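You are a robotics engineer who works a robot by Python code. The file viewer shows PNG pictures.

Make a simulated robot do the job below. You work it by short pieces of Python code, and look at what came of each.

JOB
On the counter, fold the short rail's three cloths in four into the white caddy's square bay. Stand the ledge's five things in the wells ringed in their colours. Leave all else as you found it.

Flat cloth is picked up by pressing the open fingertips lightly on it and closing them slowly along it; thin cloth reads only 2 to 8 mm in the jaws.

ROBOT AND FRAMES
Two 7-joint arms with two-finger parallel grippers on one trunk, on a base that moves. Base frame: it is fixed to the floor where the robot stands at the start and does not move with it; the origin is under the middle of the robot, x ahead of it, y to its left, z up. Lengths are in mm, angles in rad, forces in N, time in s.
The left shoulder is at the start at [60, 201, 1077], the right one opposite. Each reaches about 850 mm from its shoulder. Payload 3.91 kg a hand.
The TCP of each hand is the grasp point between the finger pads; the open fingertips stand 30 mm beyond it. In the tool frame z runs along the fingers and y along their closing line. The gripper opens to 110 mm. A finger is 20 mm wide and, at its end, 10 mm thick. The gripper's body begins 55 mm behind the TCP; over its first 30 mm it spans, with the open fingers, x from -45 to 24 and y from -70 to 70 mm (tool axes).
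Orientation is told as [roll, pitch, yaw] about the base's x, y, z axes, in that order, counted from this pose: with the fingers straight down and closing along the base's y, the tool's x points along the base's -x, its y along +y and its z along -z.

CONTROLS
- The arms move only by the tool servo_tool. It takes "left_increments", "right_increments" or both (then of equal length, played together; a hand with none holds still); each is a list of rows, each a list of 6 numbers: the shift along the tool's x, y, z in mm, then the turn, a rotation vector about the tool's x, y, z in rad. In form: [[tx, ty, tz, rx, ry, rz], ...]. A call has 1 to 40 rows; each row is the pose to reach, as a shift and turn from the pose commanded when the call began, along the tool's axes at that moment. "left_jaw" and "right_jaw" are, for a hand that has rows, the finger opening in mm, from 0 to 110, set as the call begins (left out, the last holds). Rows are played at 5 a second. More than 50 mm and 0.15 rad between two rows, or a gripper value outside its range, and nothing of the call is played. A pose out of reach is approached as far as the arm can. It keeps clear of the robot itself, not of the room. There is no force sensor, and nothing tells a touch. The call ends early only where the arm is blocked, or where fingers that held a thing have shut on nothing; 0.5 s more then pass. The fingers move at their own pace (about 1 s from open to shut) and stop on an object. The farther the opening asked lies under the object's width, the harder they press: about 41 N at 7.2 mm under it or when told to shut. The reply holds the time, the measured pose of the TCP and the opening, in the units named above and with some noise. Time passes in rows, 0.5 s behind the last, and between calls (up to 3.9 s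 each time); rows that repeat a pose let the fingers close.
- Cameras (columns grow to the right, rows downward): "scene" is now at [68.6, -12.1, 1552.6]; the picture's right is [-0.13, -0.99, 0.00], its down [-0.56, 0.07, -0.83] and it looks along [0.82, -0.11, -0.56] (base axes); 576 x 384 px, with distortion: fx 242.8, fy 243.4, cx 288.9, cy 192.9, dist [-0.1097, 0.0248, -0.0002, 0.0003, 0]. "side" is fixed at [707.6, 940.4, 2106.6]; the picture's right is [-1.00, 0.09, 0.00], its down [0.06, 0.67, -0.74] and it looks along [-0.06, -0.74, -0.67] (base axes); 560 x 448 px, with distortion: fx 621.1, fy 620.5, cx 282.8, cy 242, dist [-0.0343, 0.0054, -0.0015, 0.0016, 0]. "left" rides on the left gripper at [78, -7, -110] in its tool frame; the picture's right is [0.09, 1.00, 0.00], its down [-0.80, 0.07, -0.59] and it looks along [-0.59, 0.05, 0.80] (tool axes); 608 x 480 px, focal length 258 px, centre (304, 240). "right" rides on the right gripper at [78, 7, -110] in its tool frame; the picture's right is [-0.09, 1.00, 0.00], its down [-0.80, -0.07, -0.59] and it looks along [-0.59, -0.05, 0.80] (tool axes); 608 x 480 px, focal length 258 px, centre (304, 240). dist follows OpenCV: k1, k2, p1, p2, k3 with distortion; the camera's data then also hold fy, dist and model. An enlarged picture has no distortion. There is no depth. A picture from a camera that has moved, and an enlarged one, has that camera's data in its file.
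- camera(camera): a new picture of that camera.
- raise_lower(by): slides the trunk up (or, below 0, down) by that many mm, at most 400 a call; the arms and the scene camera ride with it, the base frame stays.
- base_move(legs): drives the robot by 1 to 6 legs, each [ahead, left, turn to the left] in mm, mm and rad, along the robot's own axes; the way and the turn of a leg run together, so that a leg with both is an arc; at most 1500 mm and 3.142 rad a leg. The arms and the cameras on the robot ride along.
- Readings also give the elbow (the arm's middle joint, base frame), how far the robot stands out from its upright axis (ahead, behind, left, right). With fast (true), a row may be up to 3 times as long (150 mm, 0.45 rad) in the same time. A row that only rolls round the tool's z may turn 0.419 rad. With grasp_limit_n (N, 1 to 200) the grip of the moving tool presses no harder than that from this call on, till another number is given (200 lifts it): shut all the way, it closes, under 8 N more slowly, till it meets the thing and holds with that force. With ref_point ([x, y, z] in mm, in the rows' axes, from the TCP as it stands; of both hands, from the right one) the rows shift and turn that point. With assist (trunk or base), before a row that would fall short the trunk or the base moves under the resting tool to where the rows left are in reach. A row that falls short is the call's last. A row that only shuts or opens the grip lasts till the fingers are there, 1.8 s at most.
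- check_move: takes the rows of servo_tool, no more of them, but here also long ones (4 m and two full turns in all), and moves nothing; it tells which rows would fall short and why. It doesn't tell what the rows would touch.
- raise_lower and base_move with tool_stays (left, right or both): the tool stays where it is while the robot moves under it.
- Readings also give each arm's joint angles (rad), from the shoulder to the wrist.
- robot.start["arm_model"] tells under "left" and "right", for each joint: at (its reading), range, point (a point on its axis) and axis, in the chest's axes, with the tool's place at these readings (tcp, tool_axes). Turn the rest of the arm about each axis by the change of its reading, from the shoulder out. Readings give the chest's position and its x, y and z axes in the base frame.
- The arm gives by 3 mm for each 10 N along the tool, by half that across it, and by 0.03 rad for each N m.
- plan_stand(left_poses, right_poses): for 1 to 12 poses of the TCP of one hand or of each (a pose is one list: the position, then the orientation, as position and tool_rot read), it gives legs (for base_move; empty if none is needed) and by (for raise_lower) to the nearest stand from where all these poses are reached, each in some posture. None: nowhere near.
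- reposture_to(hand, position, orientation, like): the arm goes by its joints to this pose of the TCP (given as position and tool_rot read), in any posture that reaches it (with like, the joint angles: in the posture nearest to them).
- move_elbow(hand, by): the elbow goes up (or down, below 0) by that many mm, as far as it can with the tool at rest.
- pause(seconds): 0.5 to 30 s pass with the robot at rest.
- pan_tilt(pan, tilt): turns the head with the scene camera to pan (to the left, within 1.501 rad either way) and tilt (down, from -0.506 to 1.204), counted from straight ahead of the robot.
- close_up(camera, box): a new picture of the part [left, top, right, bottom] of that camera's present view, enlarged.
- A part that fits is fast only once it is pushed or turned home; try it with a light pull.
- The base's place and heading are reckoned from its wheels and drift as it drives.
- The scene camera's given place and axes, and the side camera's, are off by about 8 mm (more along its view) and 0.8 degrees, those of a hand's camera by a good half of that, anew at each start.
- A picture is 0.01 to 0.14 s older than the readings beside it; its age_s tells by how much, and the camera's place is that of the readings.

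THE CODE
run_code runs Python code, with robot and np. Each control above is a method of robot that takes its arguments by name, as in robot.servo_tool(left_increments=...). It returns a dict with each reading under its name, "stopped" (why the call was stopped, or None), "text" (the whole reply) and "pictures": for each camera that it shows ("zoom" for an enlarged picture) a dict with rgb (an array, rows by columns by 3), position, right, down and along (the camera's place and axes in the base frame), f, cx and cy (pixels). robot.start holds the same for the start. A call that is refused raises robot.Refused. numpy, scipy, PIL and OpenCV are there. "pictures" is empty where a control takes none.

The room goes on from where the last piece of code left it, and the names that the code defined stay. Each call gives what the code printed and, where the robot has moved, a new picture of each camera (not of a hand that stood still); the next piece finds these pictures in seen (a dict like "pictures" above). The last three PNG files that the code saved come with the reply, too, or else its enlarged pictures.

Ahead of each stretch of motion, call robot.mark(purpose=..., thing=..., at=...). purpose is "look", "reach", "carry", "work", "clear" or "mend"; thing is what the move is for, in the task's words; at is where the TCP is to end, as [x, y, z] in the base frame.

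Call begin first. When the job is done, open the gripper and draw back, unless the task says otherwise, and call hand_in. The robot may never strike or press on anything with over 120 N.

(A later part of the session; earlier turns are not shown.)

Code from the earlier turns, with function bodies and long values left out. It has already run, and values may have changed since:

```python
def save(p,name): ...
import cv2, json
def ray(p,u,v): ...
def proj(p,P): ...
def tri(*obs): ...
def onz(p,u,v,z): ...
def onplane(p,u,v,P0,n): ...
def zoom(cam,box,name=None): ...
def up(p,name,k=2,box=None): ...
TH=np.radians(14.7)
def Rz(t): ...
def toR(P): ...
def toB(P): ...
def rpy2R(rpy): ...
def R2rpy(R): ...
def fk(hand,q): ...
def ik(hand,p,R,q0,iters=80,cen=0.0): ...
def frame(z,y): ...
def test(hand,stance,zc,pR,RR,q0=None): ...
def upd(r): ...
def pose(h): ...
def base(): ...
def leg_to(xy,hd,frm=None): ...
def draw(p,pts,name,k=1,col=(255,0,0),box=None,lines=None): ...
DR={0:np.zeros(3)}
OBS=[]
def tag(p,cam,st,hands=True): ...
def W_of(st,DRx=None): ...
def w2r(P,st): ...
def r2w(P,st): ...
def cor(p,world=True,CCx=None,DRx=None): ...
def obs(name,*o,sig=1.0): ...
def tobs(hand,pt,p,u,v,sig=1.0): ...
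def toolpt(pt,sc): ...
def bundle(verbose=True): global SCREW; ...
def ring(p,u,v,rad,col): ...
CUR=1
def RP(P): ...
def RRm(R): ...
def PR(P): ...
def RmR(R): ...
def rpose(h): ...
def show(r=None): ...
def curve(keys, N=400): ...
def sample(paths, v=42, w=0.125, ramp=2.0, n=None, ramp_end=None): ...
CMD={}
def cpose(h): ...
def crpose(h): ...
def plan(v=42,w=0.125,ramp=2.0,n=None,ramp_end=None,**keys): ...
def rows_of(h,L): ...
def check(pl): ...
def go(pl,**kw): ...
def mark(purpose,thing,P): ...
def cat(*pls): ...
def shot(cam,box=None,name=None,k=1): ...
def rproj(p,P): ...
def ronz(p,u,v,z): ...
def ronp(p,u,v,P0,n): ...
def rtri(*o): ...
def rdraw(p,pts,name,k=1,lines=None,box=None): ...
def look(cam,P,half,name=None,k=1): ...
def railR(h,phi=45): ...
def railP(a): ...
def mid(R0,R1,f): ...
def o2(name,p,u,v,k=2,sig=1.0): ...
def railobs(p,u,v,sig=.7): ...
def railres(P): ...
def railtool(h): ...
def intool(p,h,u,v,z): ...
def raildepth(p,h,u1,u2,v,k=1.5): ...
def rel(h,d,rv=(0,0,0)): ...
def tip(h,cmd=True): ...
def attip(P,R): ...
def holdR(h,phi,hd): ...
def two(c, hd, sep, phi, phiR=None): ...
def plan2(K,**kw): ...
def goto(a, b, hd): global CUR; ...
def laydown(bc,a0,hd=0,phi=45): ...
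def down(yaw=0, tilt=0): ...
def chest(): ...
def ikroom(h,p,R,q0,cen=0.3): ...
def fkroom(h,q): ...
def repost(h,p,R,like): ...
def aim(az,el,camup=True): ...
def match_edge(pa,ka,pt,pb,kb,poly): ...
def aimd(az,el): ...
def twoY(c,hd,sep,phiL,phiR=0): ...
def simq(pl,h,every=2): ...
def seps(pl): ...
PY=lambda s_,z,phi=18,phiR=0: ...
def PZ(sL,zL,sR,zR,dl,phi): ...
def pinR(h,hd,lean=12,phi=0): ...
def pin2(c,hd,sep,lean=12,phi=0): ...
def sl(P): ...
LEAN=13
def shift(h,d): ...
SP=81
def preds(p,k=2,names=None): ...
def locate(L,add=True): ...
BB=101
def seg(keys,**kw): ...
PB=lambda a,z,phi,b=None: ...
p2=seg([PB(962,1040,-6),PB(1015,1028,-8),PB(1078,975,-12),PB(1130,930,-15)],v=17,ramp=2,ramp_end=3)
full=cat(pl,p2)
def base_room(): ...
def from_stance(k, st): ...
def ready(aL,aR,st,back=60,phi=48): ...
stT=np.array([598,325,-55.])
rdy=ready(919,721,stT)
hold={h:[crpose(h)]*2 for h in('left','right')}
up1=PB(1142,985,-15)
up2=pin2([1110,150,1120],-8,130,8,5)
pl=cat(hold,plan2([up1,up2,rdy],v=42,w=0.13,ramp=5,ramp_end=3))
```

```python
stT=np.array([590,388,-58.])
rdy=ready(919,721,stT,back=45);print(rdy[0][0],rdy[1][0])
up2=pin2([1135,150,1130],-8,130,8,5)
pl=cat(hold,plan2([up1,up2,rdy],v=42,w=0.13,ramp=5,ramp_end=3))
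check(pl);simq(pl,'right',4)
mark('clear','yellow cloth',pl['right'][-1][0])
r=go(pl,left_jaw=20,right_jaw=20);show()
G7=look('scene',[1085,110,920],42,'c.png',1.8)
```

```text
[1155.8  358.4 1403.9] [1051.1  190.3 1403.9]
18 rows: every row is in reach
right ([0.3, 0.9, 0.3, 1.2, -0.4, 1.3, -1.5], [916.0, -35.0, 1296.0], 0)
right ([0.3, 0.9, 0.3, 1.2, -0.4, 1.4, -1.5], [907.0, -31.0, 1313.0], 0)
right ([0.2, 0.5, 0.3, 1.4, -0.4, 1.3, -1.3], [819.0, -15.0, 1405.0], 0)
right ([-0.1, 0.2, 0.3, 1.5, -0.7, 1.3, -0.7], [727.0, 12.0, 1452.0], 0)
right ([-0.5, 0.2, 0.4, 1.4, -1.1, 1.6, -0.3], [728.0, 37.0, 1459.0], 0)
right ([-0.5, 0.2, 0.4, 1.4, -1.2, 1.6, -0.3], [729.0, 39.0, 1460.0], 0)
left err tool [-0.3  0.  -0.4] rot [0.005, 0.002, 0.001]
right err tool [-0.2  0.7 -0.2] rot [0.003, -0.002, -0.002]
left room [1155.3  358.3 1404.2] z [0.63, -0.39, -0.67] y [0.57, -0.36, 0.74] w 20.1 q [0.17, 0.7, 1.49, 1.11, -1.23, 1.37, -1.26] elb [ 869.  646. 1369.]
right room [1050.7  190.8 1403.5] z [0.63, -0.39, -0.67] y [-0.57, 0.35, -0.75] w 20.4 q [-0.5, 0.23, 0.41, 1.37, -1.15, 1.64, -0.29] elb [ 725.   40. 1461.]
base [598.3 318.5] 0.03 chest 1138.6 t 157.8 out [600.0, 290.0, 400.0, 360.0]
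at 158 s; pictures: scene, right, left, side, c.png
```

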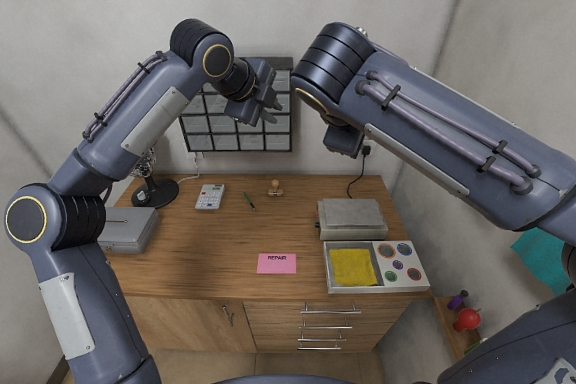

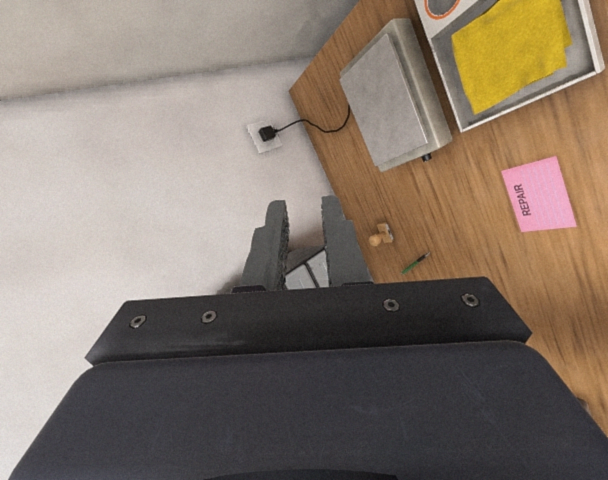

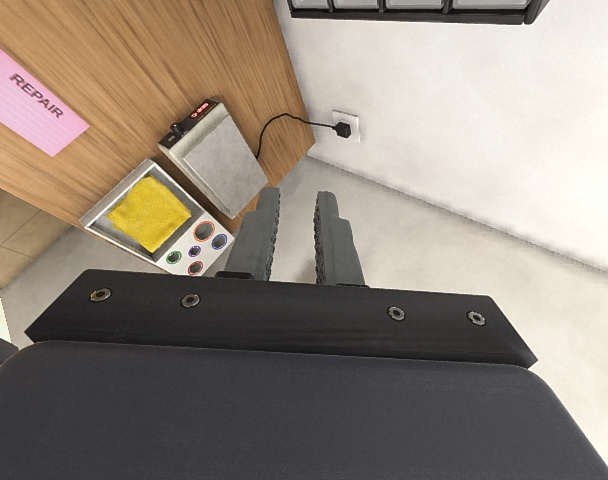

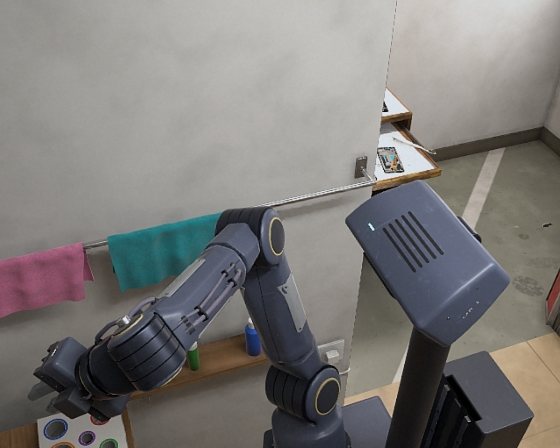

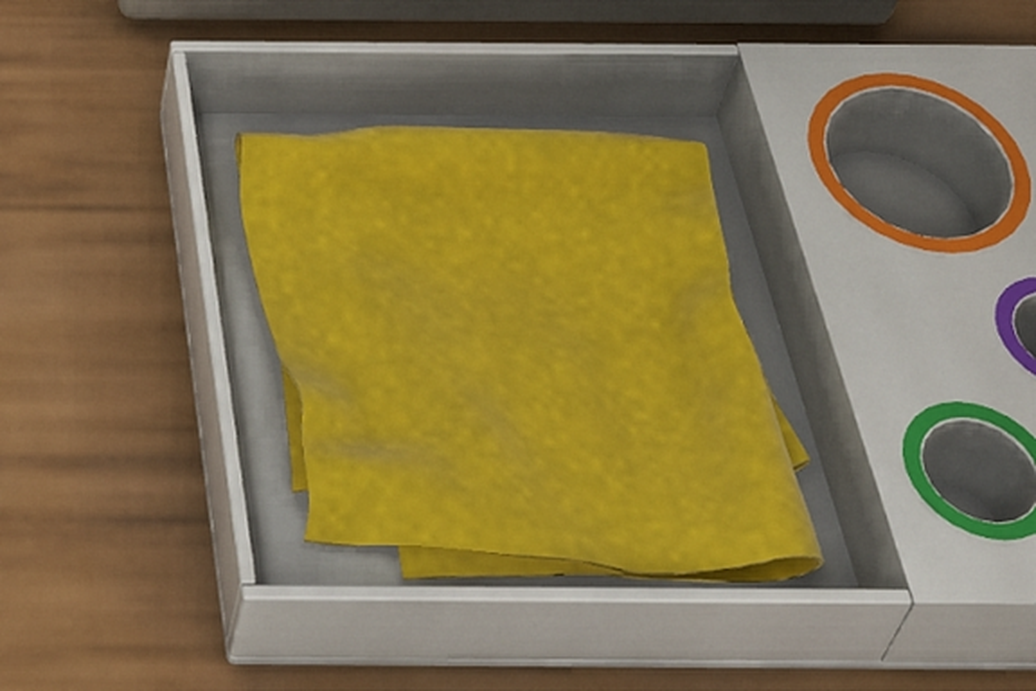

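```python
def cloth_mask(p,col):
    hsv=cv2.cvtColor(np.asarray(p['rgb']).astype(np.uint8),cv2.COLOR_RGB2HSV).astype(int)
    h0_,dh,sm=dict(yellow=(25,4,150),teal=(91,9,110),pink=(167,9,70))[col]
    m=((np.abs((hsv[...,0]-h0_+90)%180-90)<=dh)&(hsv[...,1]>sm)).astype(np.uint8)
    m=cv2.morphologyEx(m,cv2.MORPH_OPEN,np.ones((3,3),np.uint8))
    cs,_=cv2.findContours(m,cv2.RETR_EXTERNAL,cv2.CHAIN_APPROX_NONE);return max(cs,key=cv2.contourArea)[:,0]+.5
def outline(p,col,z):
    c=cloth_mask(p,col);P=np.array([ronz(p,u,v,z)[:2] for u,v in c[::3]],np.float32)
    (cx,cy),(w,h),an=cv2.minAreaRect(P)
    print(col,'area/flat',round(cv2.contourArea(P)/243**2,3),'hull',round(cv2.contourArea(cv2.convexHull(P))/243**2,3),'rect',round(w),round(h),round(an),'centre',round(cx),round(cy),'a',P[:,0].min().round(),P[:,0].max().round(),'b',P[:,1].min().round(),P[:,1].max().round());return P
outline(G7,'yellow',909)
for n,(u,v,z) in dict(top=(305,541,910),second=(401,578,907),bottom=(293,491,905),foldtop=(822,565,912),foldbot=(809,462,906),closed=(706,143,910),open=(237,134,910)).items(): print(n,ronz(G7,u/1.8,v/1.8,z))
H1=look('left',[1085,110,910],55,'a.png',1.4);H2=look('right',[1085,110,910],80,'b.png',1.4)
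```

```text
yellow area/flat 0.307 hull 0.318 rect 139 140 89 centre 1089 108 a 1019.0 1160.0 b 37.0 176.0
top [1028.8  172.9  910. ]
second [1020.3  148.6  907. ]
bottom [1045.6  173.   905. ]
foldtop [1022.1   39.7  912. ]
foldbot [1054.5   32.6  906. ]
closed [1154.6   36.5  910. ]
open [1156.6  175.   910. ]
at 158 s; pictures: a.png, b.png
```

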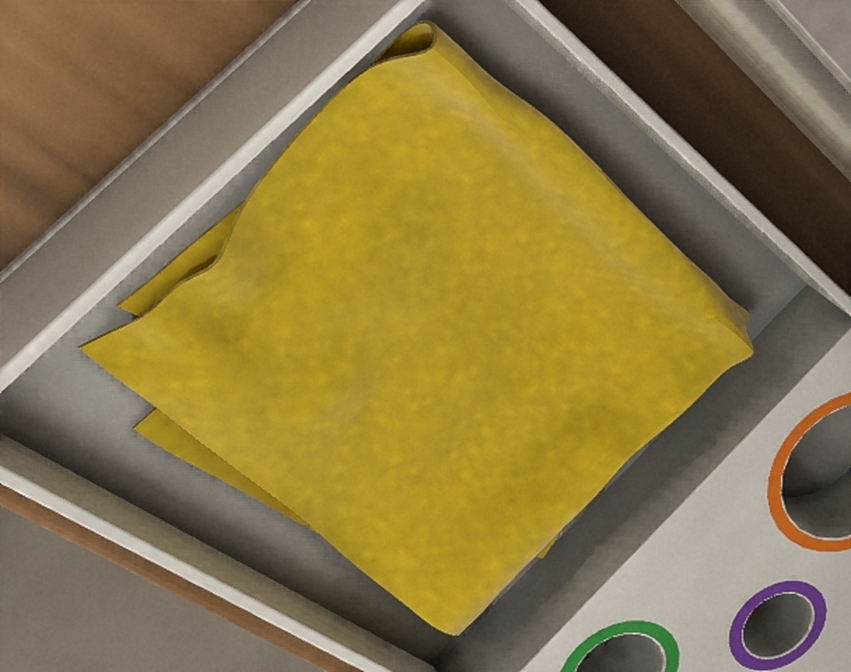

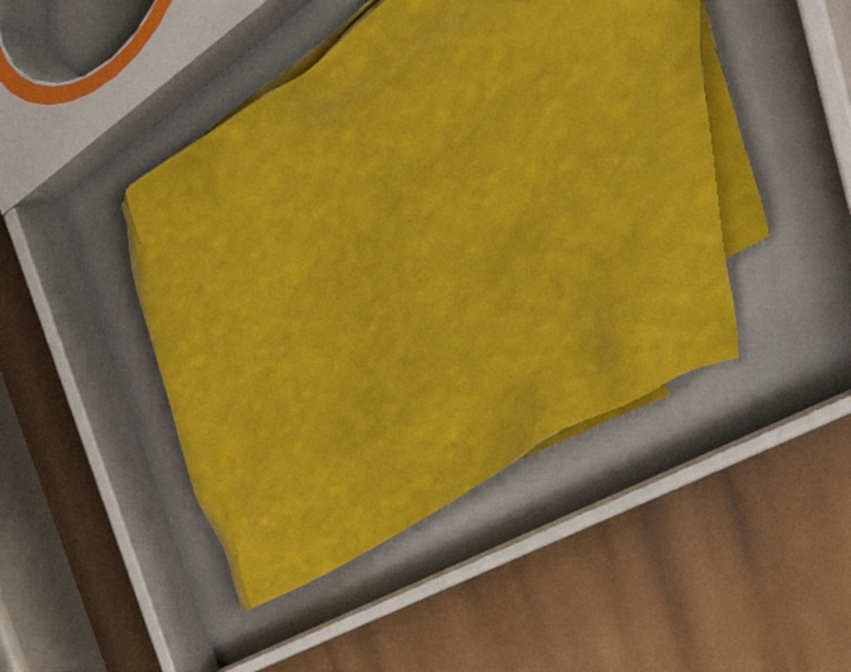

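```python
mark('reach','teal cloth on the short rail',[721,-70,1400])
r=goto(*stT)
E0=shot('scene',None,'a.png',2);print(preds(E0))
FLf=shot('left');FRf=shot('right');print(preds(FLf,1),preds(FRf,1))
```

```text
leg [-42.764, 59.258, -1.013]
left room [ 882.5  -87.9 1403.3] z [-0.05, -0.74, -0.67] y [-0.05, -0.67, 0.74] w 20.1 q [0.18, 0.7, 1.49, 1.11, -1.23, 1.37, -1.26] elb [1005.  299. 1369.]
right room [ 685.5  -72.1 1403.2] z [-0.05, -0.74, -0.67] y [0.05, 0.66, -0.75] w 20.4 q [-0.5, 0.23, 0.41, 1.37, -1.15, 1.64, -0.28] elb [ 400.  147. 1461.]
base [589.8 390.8] -62.31 chest 1138.6 t 160.9 out [600.0, 290.0, 400.0, 360.0]
{'blue_top': [695, 476], 'cFM': [379, 473], 'cFR': [431, 422], 'cNM': [455, 513], 'cNR': [503, 454], 'cNRb': [505, 466], 'green_top': [609, 452], 'ledge_farfront': [520, 465], 'ledge_nearback': [774, 525], 'ledge_nearfront': [762, 568], 'mount': [1003, 333], 'orange_top': [744, 516], 'pink_back_near': [515, 293], 'pink_front_near': [497, 310], 'purple_top': [544, 423], 'rail_end': [1016, 363], 'rail_far': [362, 200], 'red_ball': [571, 446], 'red_tip': [572, 423], 'teal_front_far': [536, 325], 'teal_front_near': [690, 360], 'w_blue': [432, 441], 'w_green': [448, 492], 'w_orange': [411, 465], 'w_purple': [443, 469], 'w_red': [473, 460], 'wallfoot': [738, 712], 'card_FL': [199, 692], 'card_NL': [233, 726], 'pen_end': [11, 634], 'pen_tip': [103, 633], 'card_FR': [274, 615], 'card_NR': [309, 641]}
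{'blue_top': [177, 214], 'green_top': [146, 133], 'ledge_nearback': [192, 232], 'ledge_nearfront': [158, 248], 'mount': [313, 373], 'orange_top': [179, 236], 'purple_top': [118, 30], 'rail_end': [295, 395], 'red_ball': [124, 80], 'red_tip': [141, 85], 'teal_front_far': [191, 54], 'teal_front_near': [240, 250], 'wallfoot': [106, 176]} {'blue_top': [457, 92], 'cFM': [525, 342], 'cFR': [456, 309], 'cNM': [556, 285], 'cNR': [470, 256], 'cNRb': [476, 249], 'green_top': [448, 181], 'ledge_farfront': [470, 238], 'orange_top': [482, 14], 'pink_back_near': [362, 323], 'pink_front_near': [378, 327], 'purple_top': [435, 238], 'rail_far': [337, 440], 'red_ball': [447, 210], 'red_tip': [433, 221], 'teal_front_far': [381, 298], 'teal_front_near': [371, 165], 'w_blue': [475, 307], 'w_green': [530, 292], 'w_orange': [508, 320], 'w_purple': [503, 298], 'w_red': [484, 277]}
at 161 s; pictures: scene, right, left, side, a.png
```

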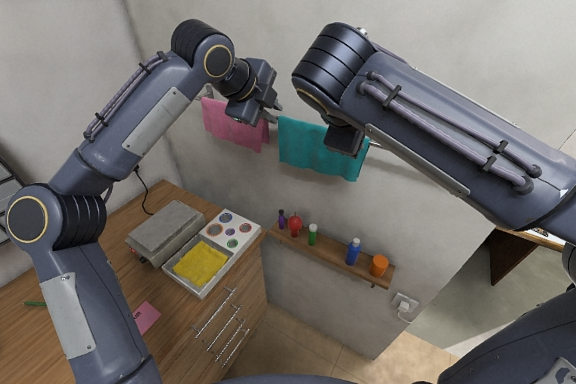

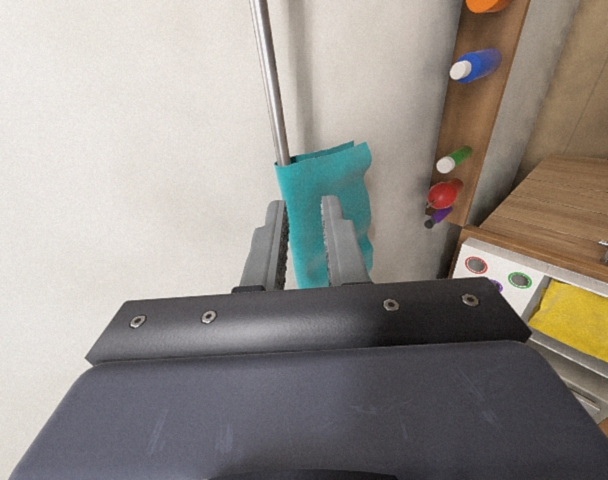

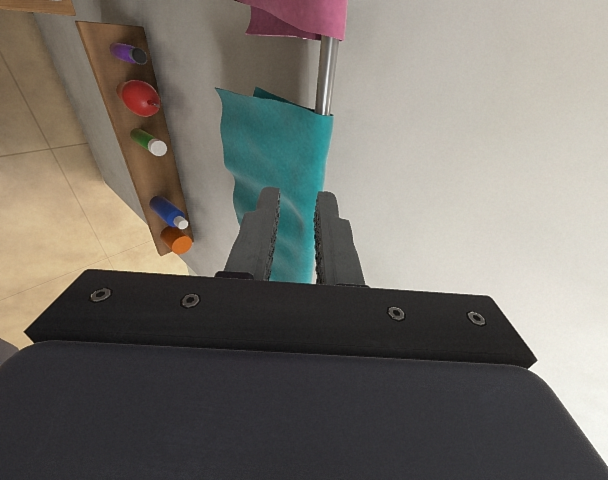

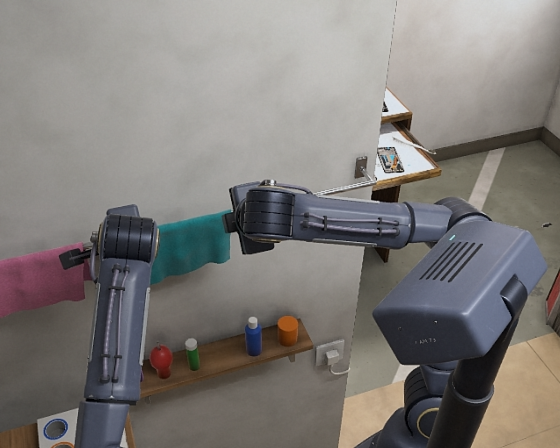

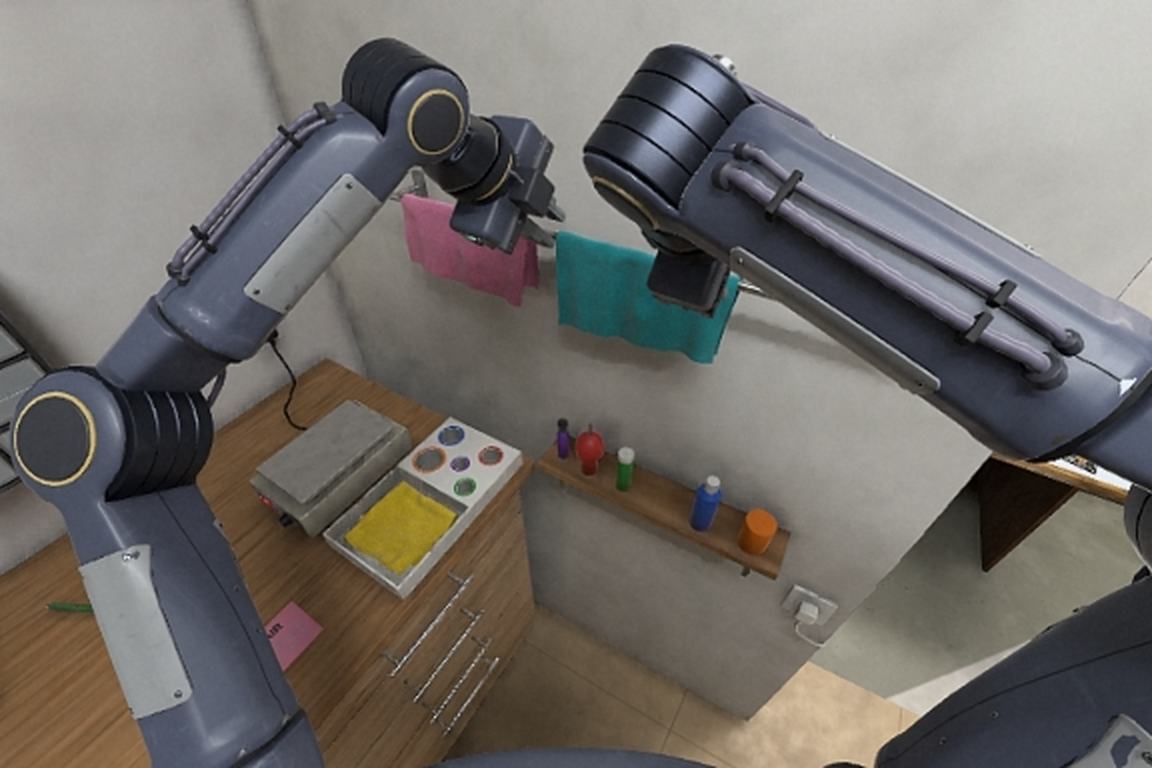

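```python
import inspect
print(base_room())
print(preds(E0,2))
print(preds(FLf,1)); print(preds(FRf,1))
up(E0,'e0',2) if False else None
from PIL import Image
import os
print(os.getcwd())
Image.fromarray(E0['rgb']).resize((1152,768),Image.LANCZOS).save('e0.png')
Image.fromarray(FLf['rgb']).resize((1216,960),Image.LANCZOS).save('fl.png')
Image.fromarray(FRf['rgb']).resize((1216,960),Image.LANCZOS).save('fr.png')
```

```text
[589.8 390.8 -62.3]
{'blue_top': [695, 476], 'cFM': [379, 473], 'cFR': [431, 422], 'cNM': [455, 513], 'cNR': [503, 454], 'cNRb': [505, 466], 'green_top': [609, 452], 'ledge_farfront': [520, 465], 'ledge_nearback': [774, 525], 'ledge_nearfront': [762, 568], 'mount': [1003, 333], 'orange_top': [744, 516], 'pink_back_near': [515, 293], 'pink_front_near': [497, 310], 'purple_top': [544, 423], 'rail_end': [1016, 363], 'rail_far': [362, 200], 'red_ball': [571, 446], 'red_tip': [572, 423], 'teal_front_far': [536, 325], 'teal_front_near': [690, 360], 'w_blue': [432, 441], 'w_green': [448, 492], 'w_orange': [411, 465], 'w_purple': [443, 469], 'w_red': [473, 460], 'wallfoot': [738, 712], 'card_FL': [199, 692], 'card_NL': [233, 726], 'pen_end': [11, 634], 'pen_tip': [103, 633], 'card_FR': [274, 615], 'card_NR': [309, 641]}
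{'blue_top': [177, 214], 'green_top': [146, 133], 'ledge_nearback': [192, 232], 'ledge_nearfront': [158, 248], 'mount': [313, 373], 'orange_top': [179, 236], 'purple_top': [118, 30], 'rail_end': [295, 395], 'red_ball': [124, 80], 'red_tip': [141, 85], 'teal_front_far': [191, 54], 'teal_front_near': [240, 250], 'wallfoot': [106, 176]}
{'blue_top': [457, 92], 'cFM': [525, 342], 'cFR': [456, 309], 'cNM': [556, 285], 'cNR': [470, 256], 'cNRb': [476, 249], 'green_top': [448, 181], 'ledge_farfront': [470, 238], 'orange_top': [482, 14], 'pink_back_near': [362, 323], 'pink_front_near': [378, 327], 'purple_top': [435, 238], 'rail_far': [337, 440], 'red_ball': [447, 210], 'red_tip': [433, 221], 'teal_front_far': [381, 298], 'teal_front_near': [371, 165], 'w_blue': [475, 307], 'w_green': [530, 292], 'w_orange': [508, 320], 'w_purple': [503, 298], 'w_red': [484, 277]}
/workdir/runs/start0
at 161 s; pictures: e0.png, fl.png, fr.png
```

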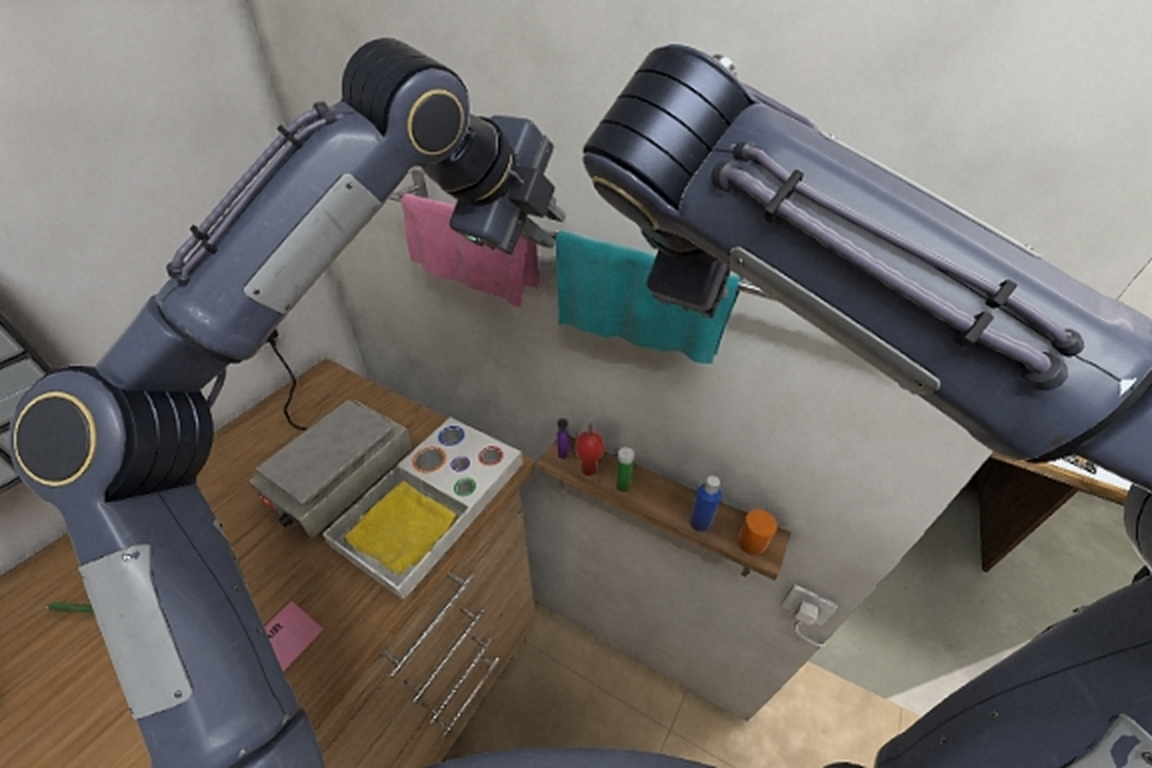

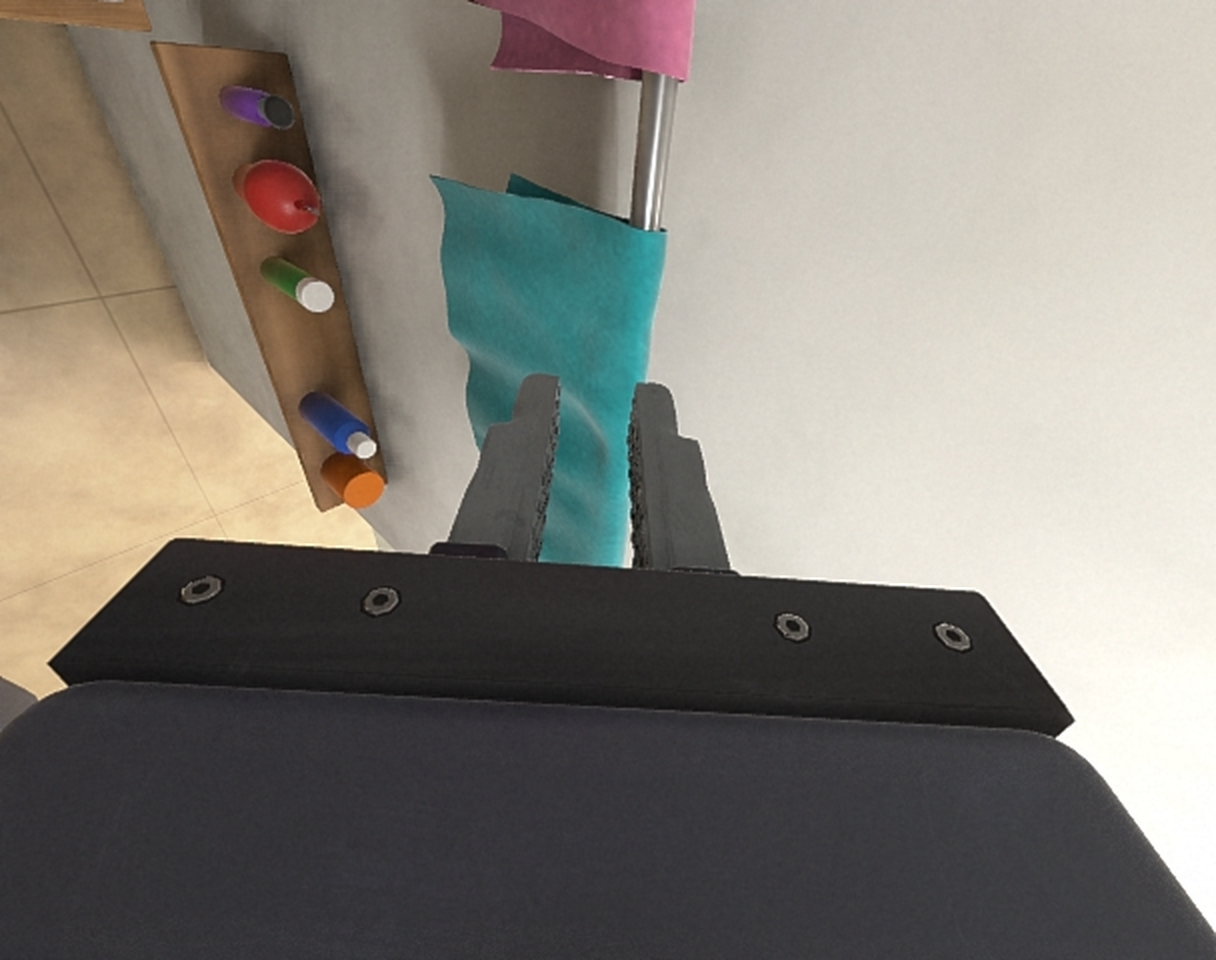

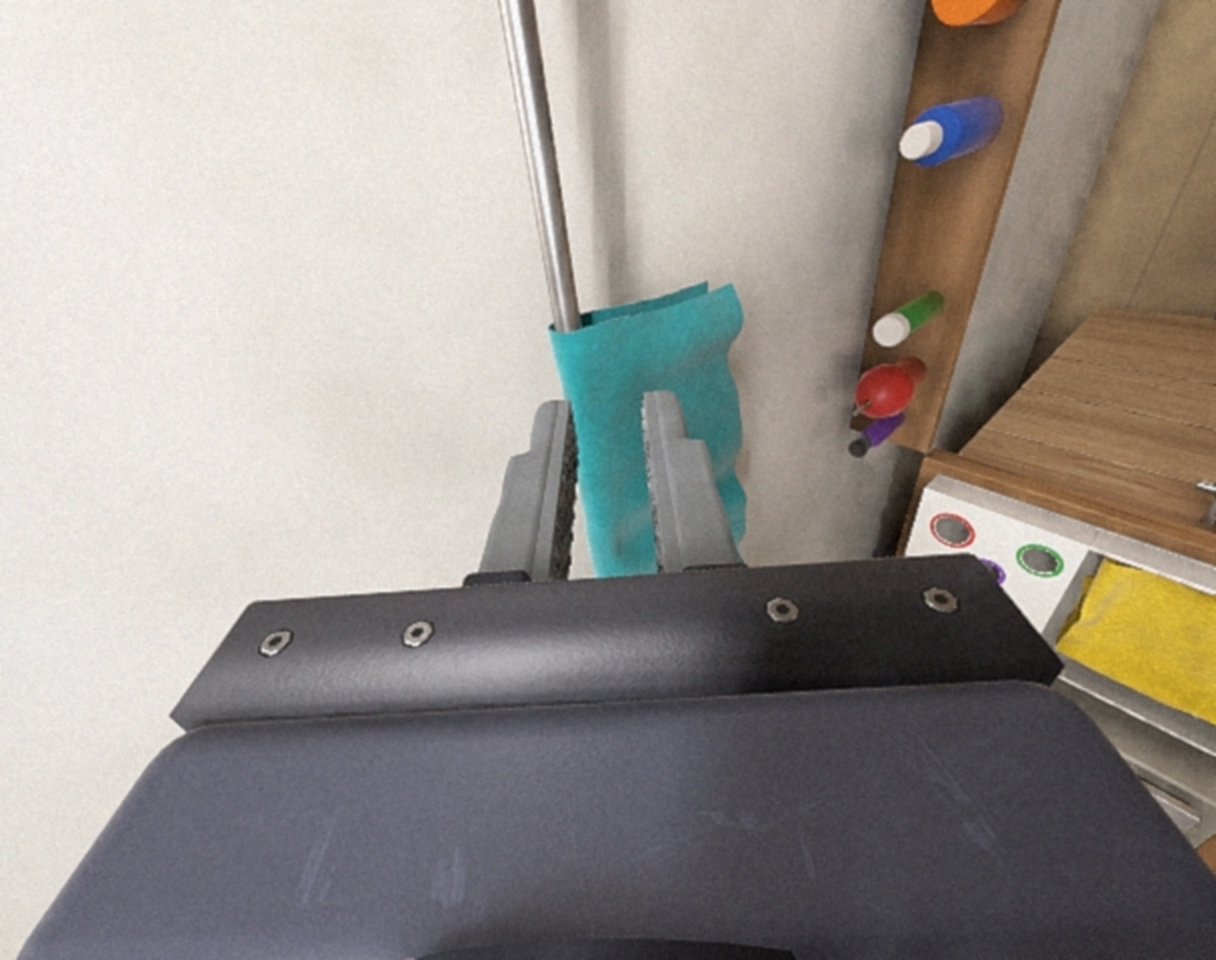

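```python
L=[('w_blue',E0,451,435,2),('w_red',E0,490,455,2),('w_orange',E0,429,459,2),('w_purple',E0,460,463,2),('w_green',E0,465,487,2),('cFR',E0,450,416,2),('cNR',E0,521,450,2),('blue_top',E0,713,480,2),('orange_top',E0,762,521,2),('green_top',E0,626,452,2),('ledge_nearfront',E0,778,574,2),('ledge_nearback',E0,790,531,2),('card_FR',E0,291,601,2),('card_NR',E0,323,628,2),
('blue_top',FLf,365,446,2),('orange_top',FLf,364,488,2),('green_top',FLf,316,295,2),('purple_top',FLf,279,113,2),('ledge_farfront',FLf,151,42,2),
('blue_top',FRf,916,142,2),('green_top',FRf,889,331,2),('w_red',FRf,952,530,2),('w_green',FRf,1039,561,2),('cNR',FRf,935,476,2),('purple_top',FRf,857,448,2)]
locate(L)
print(base_room())
for h in('left','right'): print(h,rpose(h)[0],railtool(h))
```

```text
shift [-0.2  1.4] 2.69 res mm [ 1.6  2.1  1.   1.6  0.4  2.   3.4  1.2  3.5  2.4  3.2  2.3  0.7  2.3  2.7  1.6  1.7  3.5  3.2  1.2  1.6  1.2  1.8 20.1  2.2]
[590.  392.2 -59.6]
left [ 904.9  -72.2 1403.3] [  2.3  14.3 111.7]
right [ 707.4  -65.7 1403.2] [ -2.6 -17.9 116.8]
at 161 s; pictures: none, as the robot has not moved
```

```python
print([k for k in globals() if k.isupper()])
try:
    print(type(OBS), len(OBS)); 
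except Exception as e: print(e)
TL=shot('left',[190,60,370,200],'tl',1); TR=shot('right',[250,110,400,230],'tr',1); TS=shot('scene',[260,100,390,200],'ts',1)
print(TL['rgb'].shape,TR['rgb'].shape,TS['rgb'].shape)
```

```text
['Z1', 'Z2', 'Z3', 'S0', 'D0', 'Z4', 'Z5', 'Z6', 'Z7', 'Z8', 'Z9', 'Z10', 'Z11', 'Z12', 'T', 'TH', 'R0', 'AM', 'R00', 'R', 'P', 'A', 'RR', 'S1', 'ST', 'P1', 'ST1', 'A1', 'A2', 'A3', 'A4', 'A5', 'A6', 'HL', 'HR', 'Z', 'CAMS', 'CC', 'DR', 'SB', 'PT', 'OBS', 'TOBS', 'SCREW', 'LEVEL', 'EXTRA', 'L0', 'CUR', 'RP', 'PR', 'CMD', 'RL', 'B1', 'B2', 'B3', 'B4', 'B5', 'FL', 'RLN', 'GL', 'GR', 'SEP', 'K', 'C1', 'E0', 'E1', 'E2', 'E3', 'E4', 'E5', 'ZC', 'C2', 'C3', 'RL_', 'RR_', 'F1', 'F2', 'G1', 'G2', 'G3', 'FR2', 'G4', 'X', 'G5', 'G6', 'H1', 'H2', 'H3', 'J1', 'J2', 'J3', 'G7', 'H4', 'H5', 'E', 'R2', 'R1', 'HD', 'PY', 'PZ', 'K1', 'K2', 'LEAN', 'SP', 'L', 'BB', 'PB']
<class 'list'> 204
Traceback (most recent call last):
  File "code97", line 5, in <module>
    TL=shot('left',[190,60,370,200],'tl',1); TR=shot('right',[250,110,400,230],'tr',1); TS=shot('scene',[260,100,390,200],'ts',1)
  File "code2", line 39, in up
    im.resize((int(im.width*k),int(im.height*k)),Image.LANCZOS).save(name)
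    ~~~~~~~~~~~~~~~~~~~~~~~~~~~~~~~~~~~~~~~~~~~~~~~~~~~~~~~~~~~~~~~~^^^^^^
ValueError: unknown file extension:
at 161 s; pictures: 303_zoom.png
```

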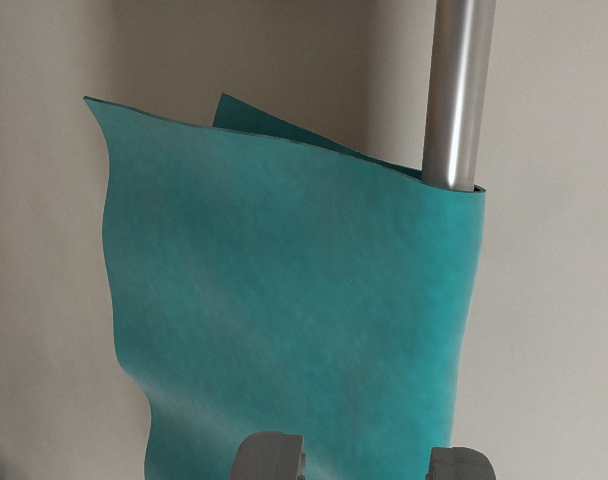

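```python
print(OBS[-2][0],OBS[-2][2:] if len(OBS[-2])>2 else None)
if OBS[-2][0]=='cNR': del OBS[-2]
TL=shot('left',[190,60,370,200],'tl.png',1); TR=shot('right',[250,110,400,230],'tr.png',1); TS=shot('scene',[260,100,390,200],'ts.png',1)
print(TL['rgb'].shape,TR['rgb'].shape,TS['rgb'].shape)
```

```text
cNR (467.5, 238.0, 1.0)
(480, 608, 3) (480, 608, 3) (384, 576, 3)
at 161 s; pictures: tl.png, tr.png, ts.png
```

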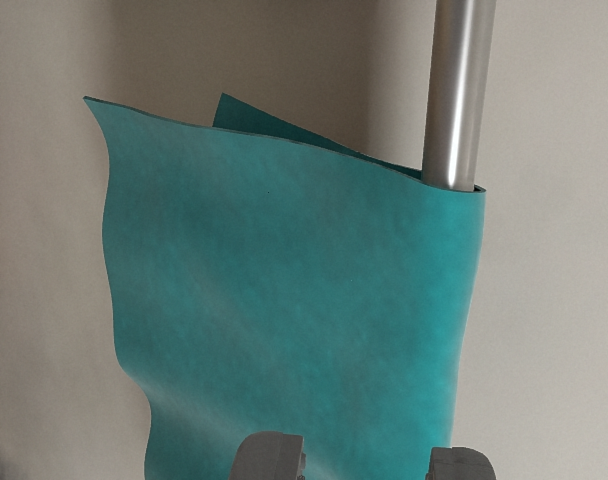

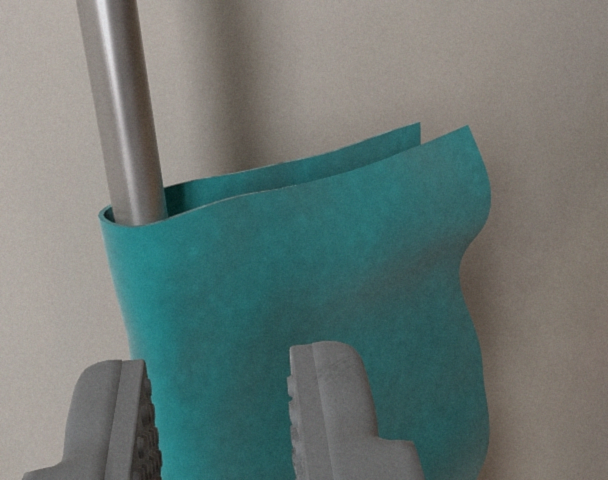

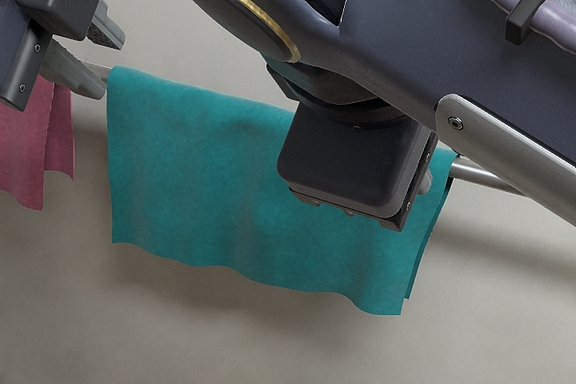

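```python
print('front far',rtri((TL,84,97),(TS,112,242)))
print('front near',rtri((TR,468,125),(TS,400,315)))
print('back near',rtri((TR,420,122),(TS,408,299)))
print('top far',rtri((TL,484,188),(TS,114,67)))
# edges on rail plane
for nm,p,u,v in(('far',TL,448,190),('near',TR,140,225)):
    print(nm,ronp(p,u,v,railP(800)+[0,7,3],np.array([0,1,.3])))
print('back far',ronp(TL,222,94,np.array([937,-172,0]),np.array([0,1.,0])), ronp(TL,222,94,np.array([935,-172,0]),np.array([1.,0,0])))
for a in(690,660): print(rproj(TR,railP(a)))
for a in(945,960): print(rproj(TL,railP(a)))
```

```text
front far (array([ 937.4, -153.8, 1210.4]), [0.1, 0.1])
front near (array([ 712.5, -160. , 1226.5]), [0.5, 0.5])
back near (array([ 712. , -172.8, 1231.6]), [0.3, 0.3])
top far (array([ 938.9, -164.7, 1347.8]), [1.3, 1.3])
far [ 938.1 -158.4 1344.4]
near [ 703.9 -158.2 1343.5]
back far [ 942.9 -172.  1251.3] [ 935.  -209.1 1204.6]
[128.5 149.1]
[103.8  -5.6]
[449.2 147.2]
[457.5  66.9]
at 161 s; pictures: none, as the robot has not moved
```

```python
aL,aR=920,722.5
def railgrip(h,a,phi,d=21): 
    R=railR(h,phi);return railP(a)-d*R[:,2],R
for phL in(60,75,88):
    pl=plan(left=[railgrip('left',aL,phL,75),railgrip('left',aL,phL,48),railgrip('left',aL,phL)],right=[railgrip('right',aR,30,75),railgrip('right',aR,30,48),railgrip('right',aR,30)],v=25,ramp_end=3)
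    print(phL,len(pl['left']));simq(pl,'left',3)
simq(pl,'right',3)
print(railR('left',75),railR('right',30))
print(holdR('left',40,-90),holdR('right',40,-90))
```

```text
60 8
left ([0.2, 0.7, 1.5, 1.1, -1.2, 1.3, -1.2], [1012.0, 321.0, 1366.0], 0)
left ([0.3, 0.7, 1.5, 1.3, -1.4, 1.1, -1.1], [1034.0, 330.0, 1348.0], 0)
left ([0.2, 0.8, 1.4, 1.2, -1.4, 1.0, -1.1], [1031.0, 300.0, 1333.0], 0)
left ([0.2, 0.8, 1.4, 1.2, -1.4, 1.0, -1.1], [1030.0, 297.0, 1332.0], 0)
75 9
left ([0.2, 0.7, 1.5, 1.1, -1.2, 1.3, -1.2], [1013.0, 323.0, 1366.0], 0)
left ([0.5, 0.7, 1.5, 1.5, -1.4, 0.9, -1.0], [1046.0, 362.0, 1348.0], 0)
left ([0.4, 0.8, 1.4, 1.5, -1.7, 0.7, -0.8], [1052.0, 341.0, 1331.0], 0)
left ([0.4, 0.8, 1.4, 1.5, -1.7, 0.7, -0.8], [1050.0, 328.0, 1326.0], 0)
88 10
left ([0.2, 0.7, 1.5, 1.1, -1.2, 1.3, -1.2], [1014.0, 324.0, 1366.0], 0)
left ([0.5, 0.7, 1.6, 1.5, -1.5, 0.8, -1.0], [1049.0, 373.0, 1348.0], 0)
left ([0.6, 0.8, 1.5, 1.7, -2.3, 0.6, -0.3], [1076.0, 365.0, 1308.0], 0)
left ([0.5, 0.9, 1.4, 1.6, -2.3, 0.5, -0.4], [1068.0, 332.0, 1301.0], 0)
right ([-0.5, 0.2, 0.4, 1.4, -1.1, 1.6, -0.3], [416.0, 137.0, 1460.0], 0)
right ([-0.4, 0.3, 0.4, 1.2, -1.0, 1.7, -0.4], [438.0, 118.0, 1455.0], 0)
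right ([-0.4, 0.4, 0.4, 1.0, -0.9, 1.7, -0.6], [464.0, 91.0, 1443.0], 0)
right ([-0.3, 0.4, 0.4, 1.1, -0.9, 1.6, -0.6], [458.0, 85.0, 1441.0], 0)
[[ 1.   0.   0. ]
 [ 0.  -0.3 -1. ]
 [ 0.   1.  -0.3]] [[-1.   0.   0. ]
 [ 0.   0.9 -0.5]
 [-0.  -0.5 -0.9]]
[[ 1.   0.   0. ]
 [ 0.  -0.8 -0.6]
 [ 0.   0.6 -0.8]] [[-1.   0.   0. ]
 [ 0.   0.8 -0.6]
 [ 0.  -0.6 -0.8]]
at 161 s; pictures: none, as the robot has not moved
```

```python
phL,phR=78,30
pl=plan(left=[railgrip('left',aL,phL-6,78),railgrip('left',aL,phL,48),railgrip('left',aL,phL)],right=[railgrip('right',aR,phR+3,75),railgrip('right',aR,phR,48),railgrip('right',aR,phR)],v=25,ramp_end=3)
mark('reach','teal cloth',railgrip('left',aL,phL)[0])
r=go(pl,left_jaw=32,right_jaw=32)
for h in('left','right'): print(h,rpose(h)[0],railtool(h))
TL=shot('left',[220,90,400,250],'tl.png',1); TR=shot('right',[210,90,390,250],'tr.png',1)
```

```text
left err tool [-0.6  0.1 -0.1] rot [0.001, -0.001, 0.002]
right err tool [-0.   0.3 -0.6] rot [0.0, 0.0, 0.0]
left [ 919.4 -143.9 1343.2] [ 0.  -0.1 21.1]
right [ 722.5 -153.7 1357.3] [-0.  -0.3 21.6]
at 164 s; pictures: scene, right, left, side, tl.png, tr.png
```

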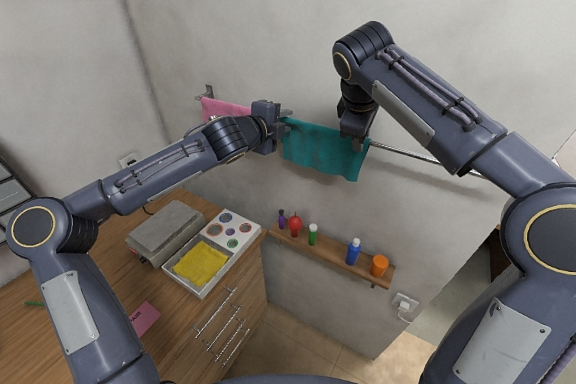

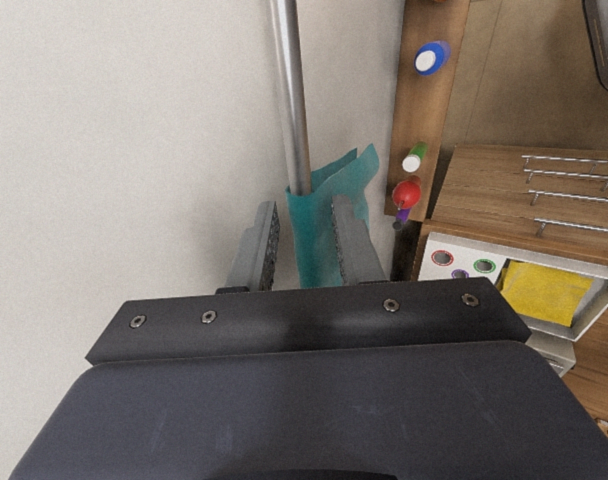

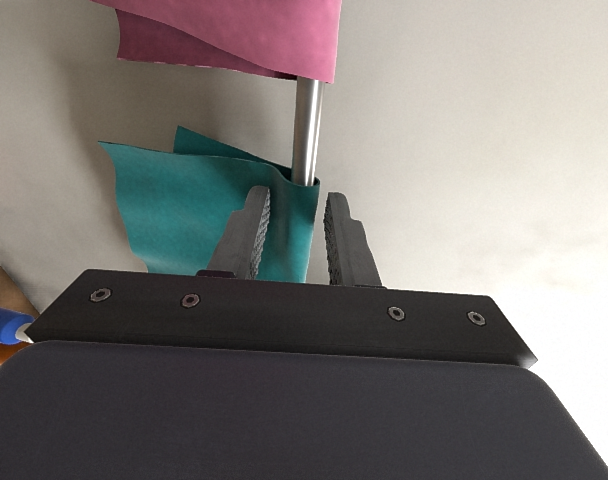

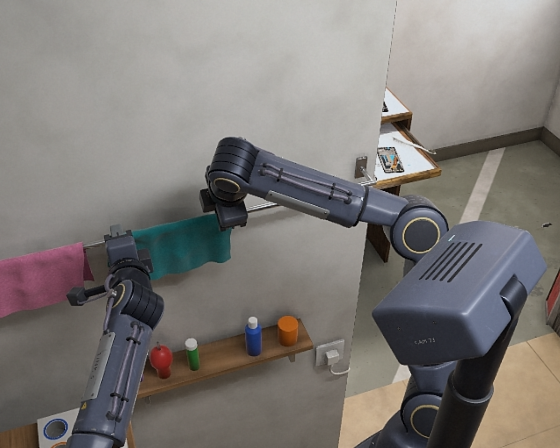

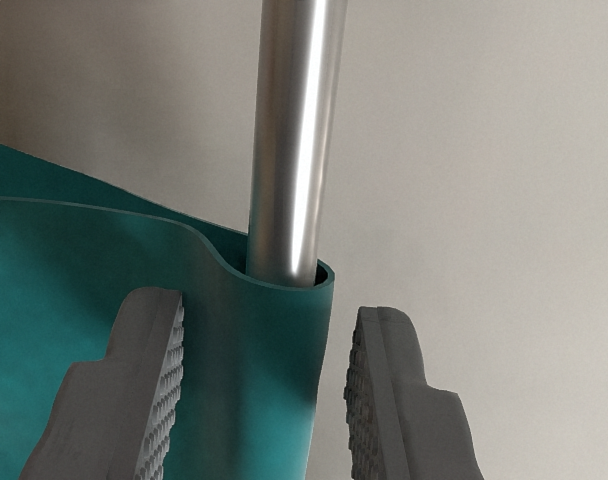

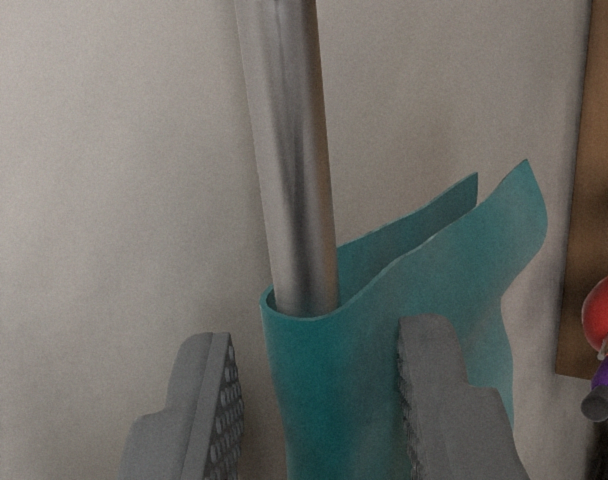

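```python
for u,v in((248,230),(319,230),(262,10),(345,10),(283,286)): print('L',intool(TL,'left',u,v,21))
for u,v in((269,240),(335,240),(237,10),(316,10),(305,318)): print('R',intool(TR,'right',u,v,21))
print('tipsL',intool(TL,'left',182,291,30),intool(TL,'left',359,307,30))
print('tipsR',intool(TR,'right',230,333,30),intool(TR,'right',399,318,30))
```

```text
L [26.2 -4.7 21. ]
L [27.3  6.9 21. ]
L [58.  -4.7 21. ]
L [59.   6.9 21. ]
L [16.9  1.9 21. ]
R [30.6 -5.8 21. ]
R [29.5  5.5 21. ]
R [65.4 -6.  21. ]
R [64.3  5.5 21. ]
R [15.3 -1.2 21. ]
tipsL [ 10.  -16.4  30. ] [ 9.9 16.7 30. ]
tipsR [  8.9 -16.8  30. ] [ 9.  16.7 30. ]
at 164 s; pictures: none, as the robot has not moved
```

```python
mark('work','teal cloth',railgrip('left',aL,phL,44)[0])
r=upd(robot.servo_tool(left_increments=[[0,0.6,0,0,0,0]],right_increments=[[0,0,0,0,0,0]],left_jaw=0,right_jaw=0,grasp_limit_n=8));CMD.clear();show(r)
print({k:v for k,v in r.items() if 'open' in k or 'jaw' in k or 'grip' in k})
```

```text
left room [ 920.2 -143.3 1344.3] z [-0.0, -0.98, -0.21] y [-0.0, -0.21, 0.98] w 14.7 q [0.4, 0.81, 1.38, 1.51, -1.83, 0.61, -0.72] elb [1053.  335. 1326.]
right room [ 723.  -153.9 1357.3] z [-0.0, -0.5, -0.87] y [0.0, 0.87, -0.5] w 14.7 q [-0.3, 0.43, 0.37, 1.05, -0.91, 1.61, -0.56] elb [ 458.   88. 1441.]
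base [590.  392.2] -59.61 chest 1138.2 t 165.8 out [660.0, 290.0, 440.0, 350.0]
{}
at 166 s; pictures: scene, right, left, side
```

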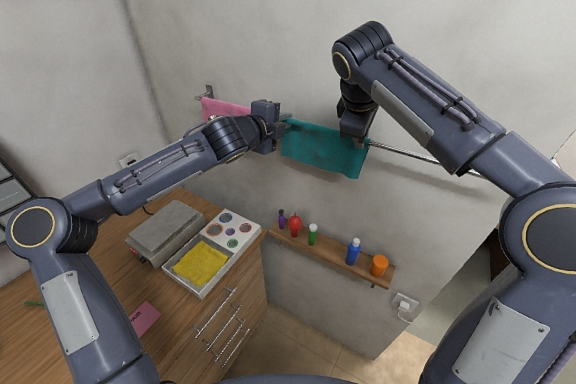

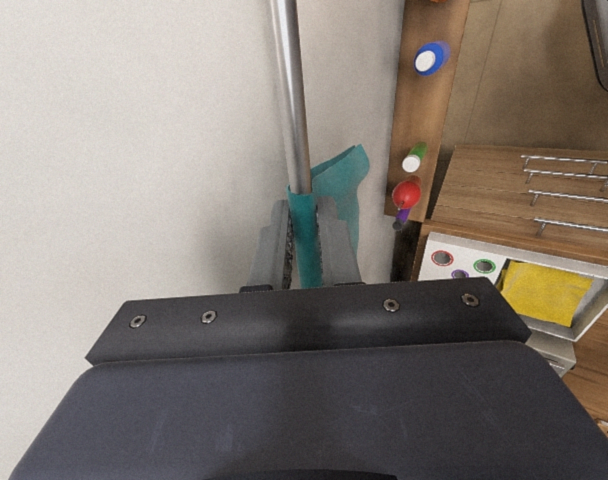

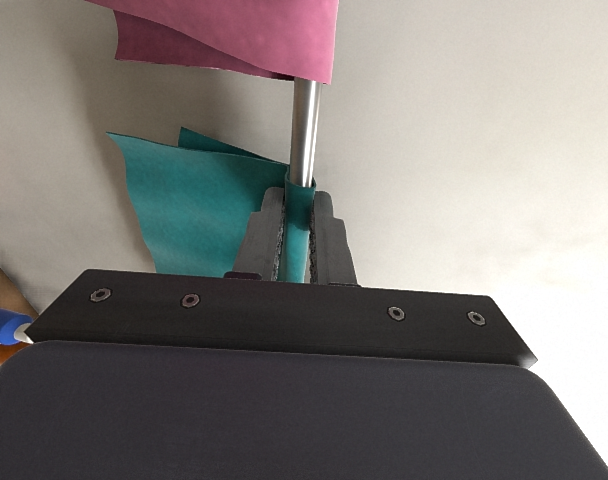

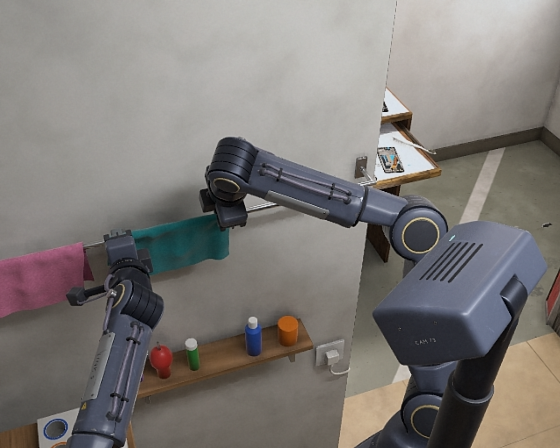

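```python
rows=[[0,0,-d,0,0,0] for d in [3,6,8.5,10.5,12,13.5,15,16.5,18,19.5,21,23]]
r=upd(robot.servo_tool(left_increments=rows,right_increments=rows));CMD.clear();show(r)
print(r['stopped'])
TL=shot('left',[220,90,400,250],'tl.png',1); TR=shot('right',[210,90,390,250],'tr.png',1)
```

```text
left room [ 920.1 -120.9 1348.6] z [0.0, -0.98, -0.21] y [-0.0, -0.21, 0.98] w 2.7 q [0.47, 0.76, 1.44, 1.58, -1.82, 0.62, -0.7] elb [1056.  355. 1331.]
right room [ 722.5 -142.5 1376.7] z [-0.0, -0.5, -0.87] y [0.0, 0.87, -0.5] w 2.7 q [-0.34, 0.43, 0.37, 1.0, -0.92, 1.67, -0.57] elb [ 460.   93. 1443.]
base [590.  392.2] -59.61 chest 1138.1 t 169.0 out [640.0, 290.0, 460.0, 340.0]
None
at 170 s; pictures: scene, right, left, side, tl.png, tr.png
```

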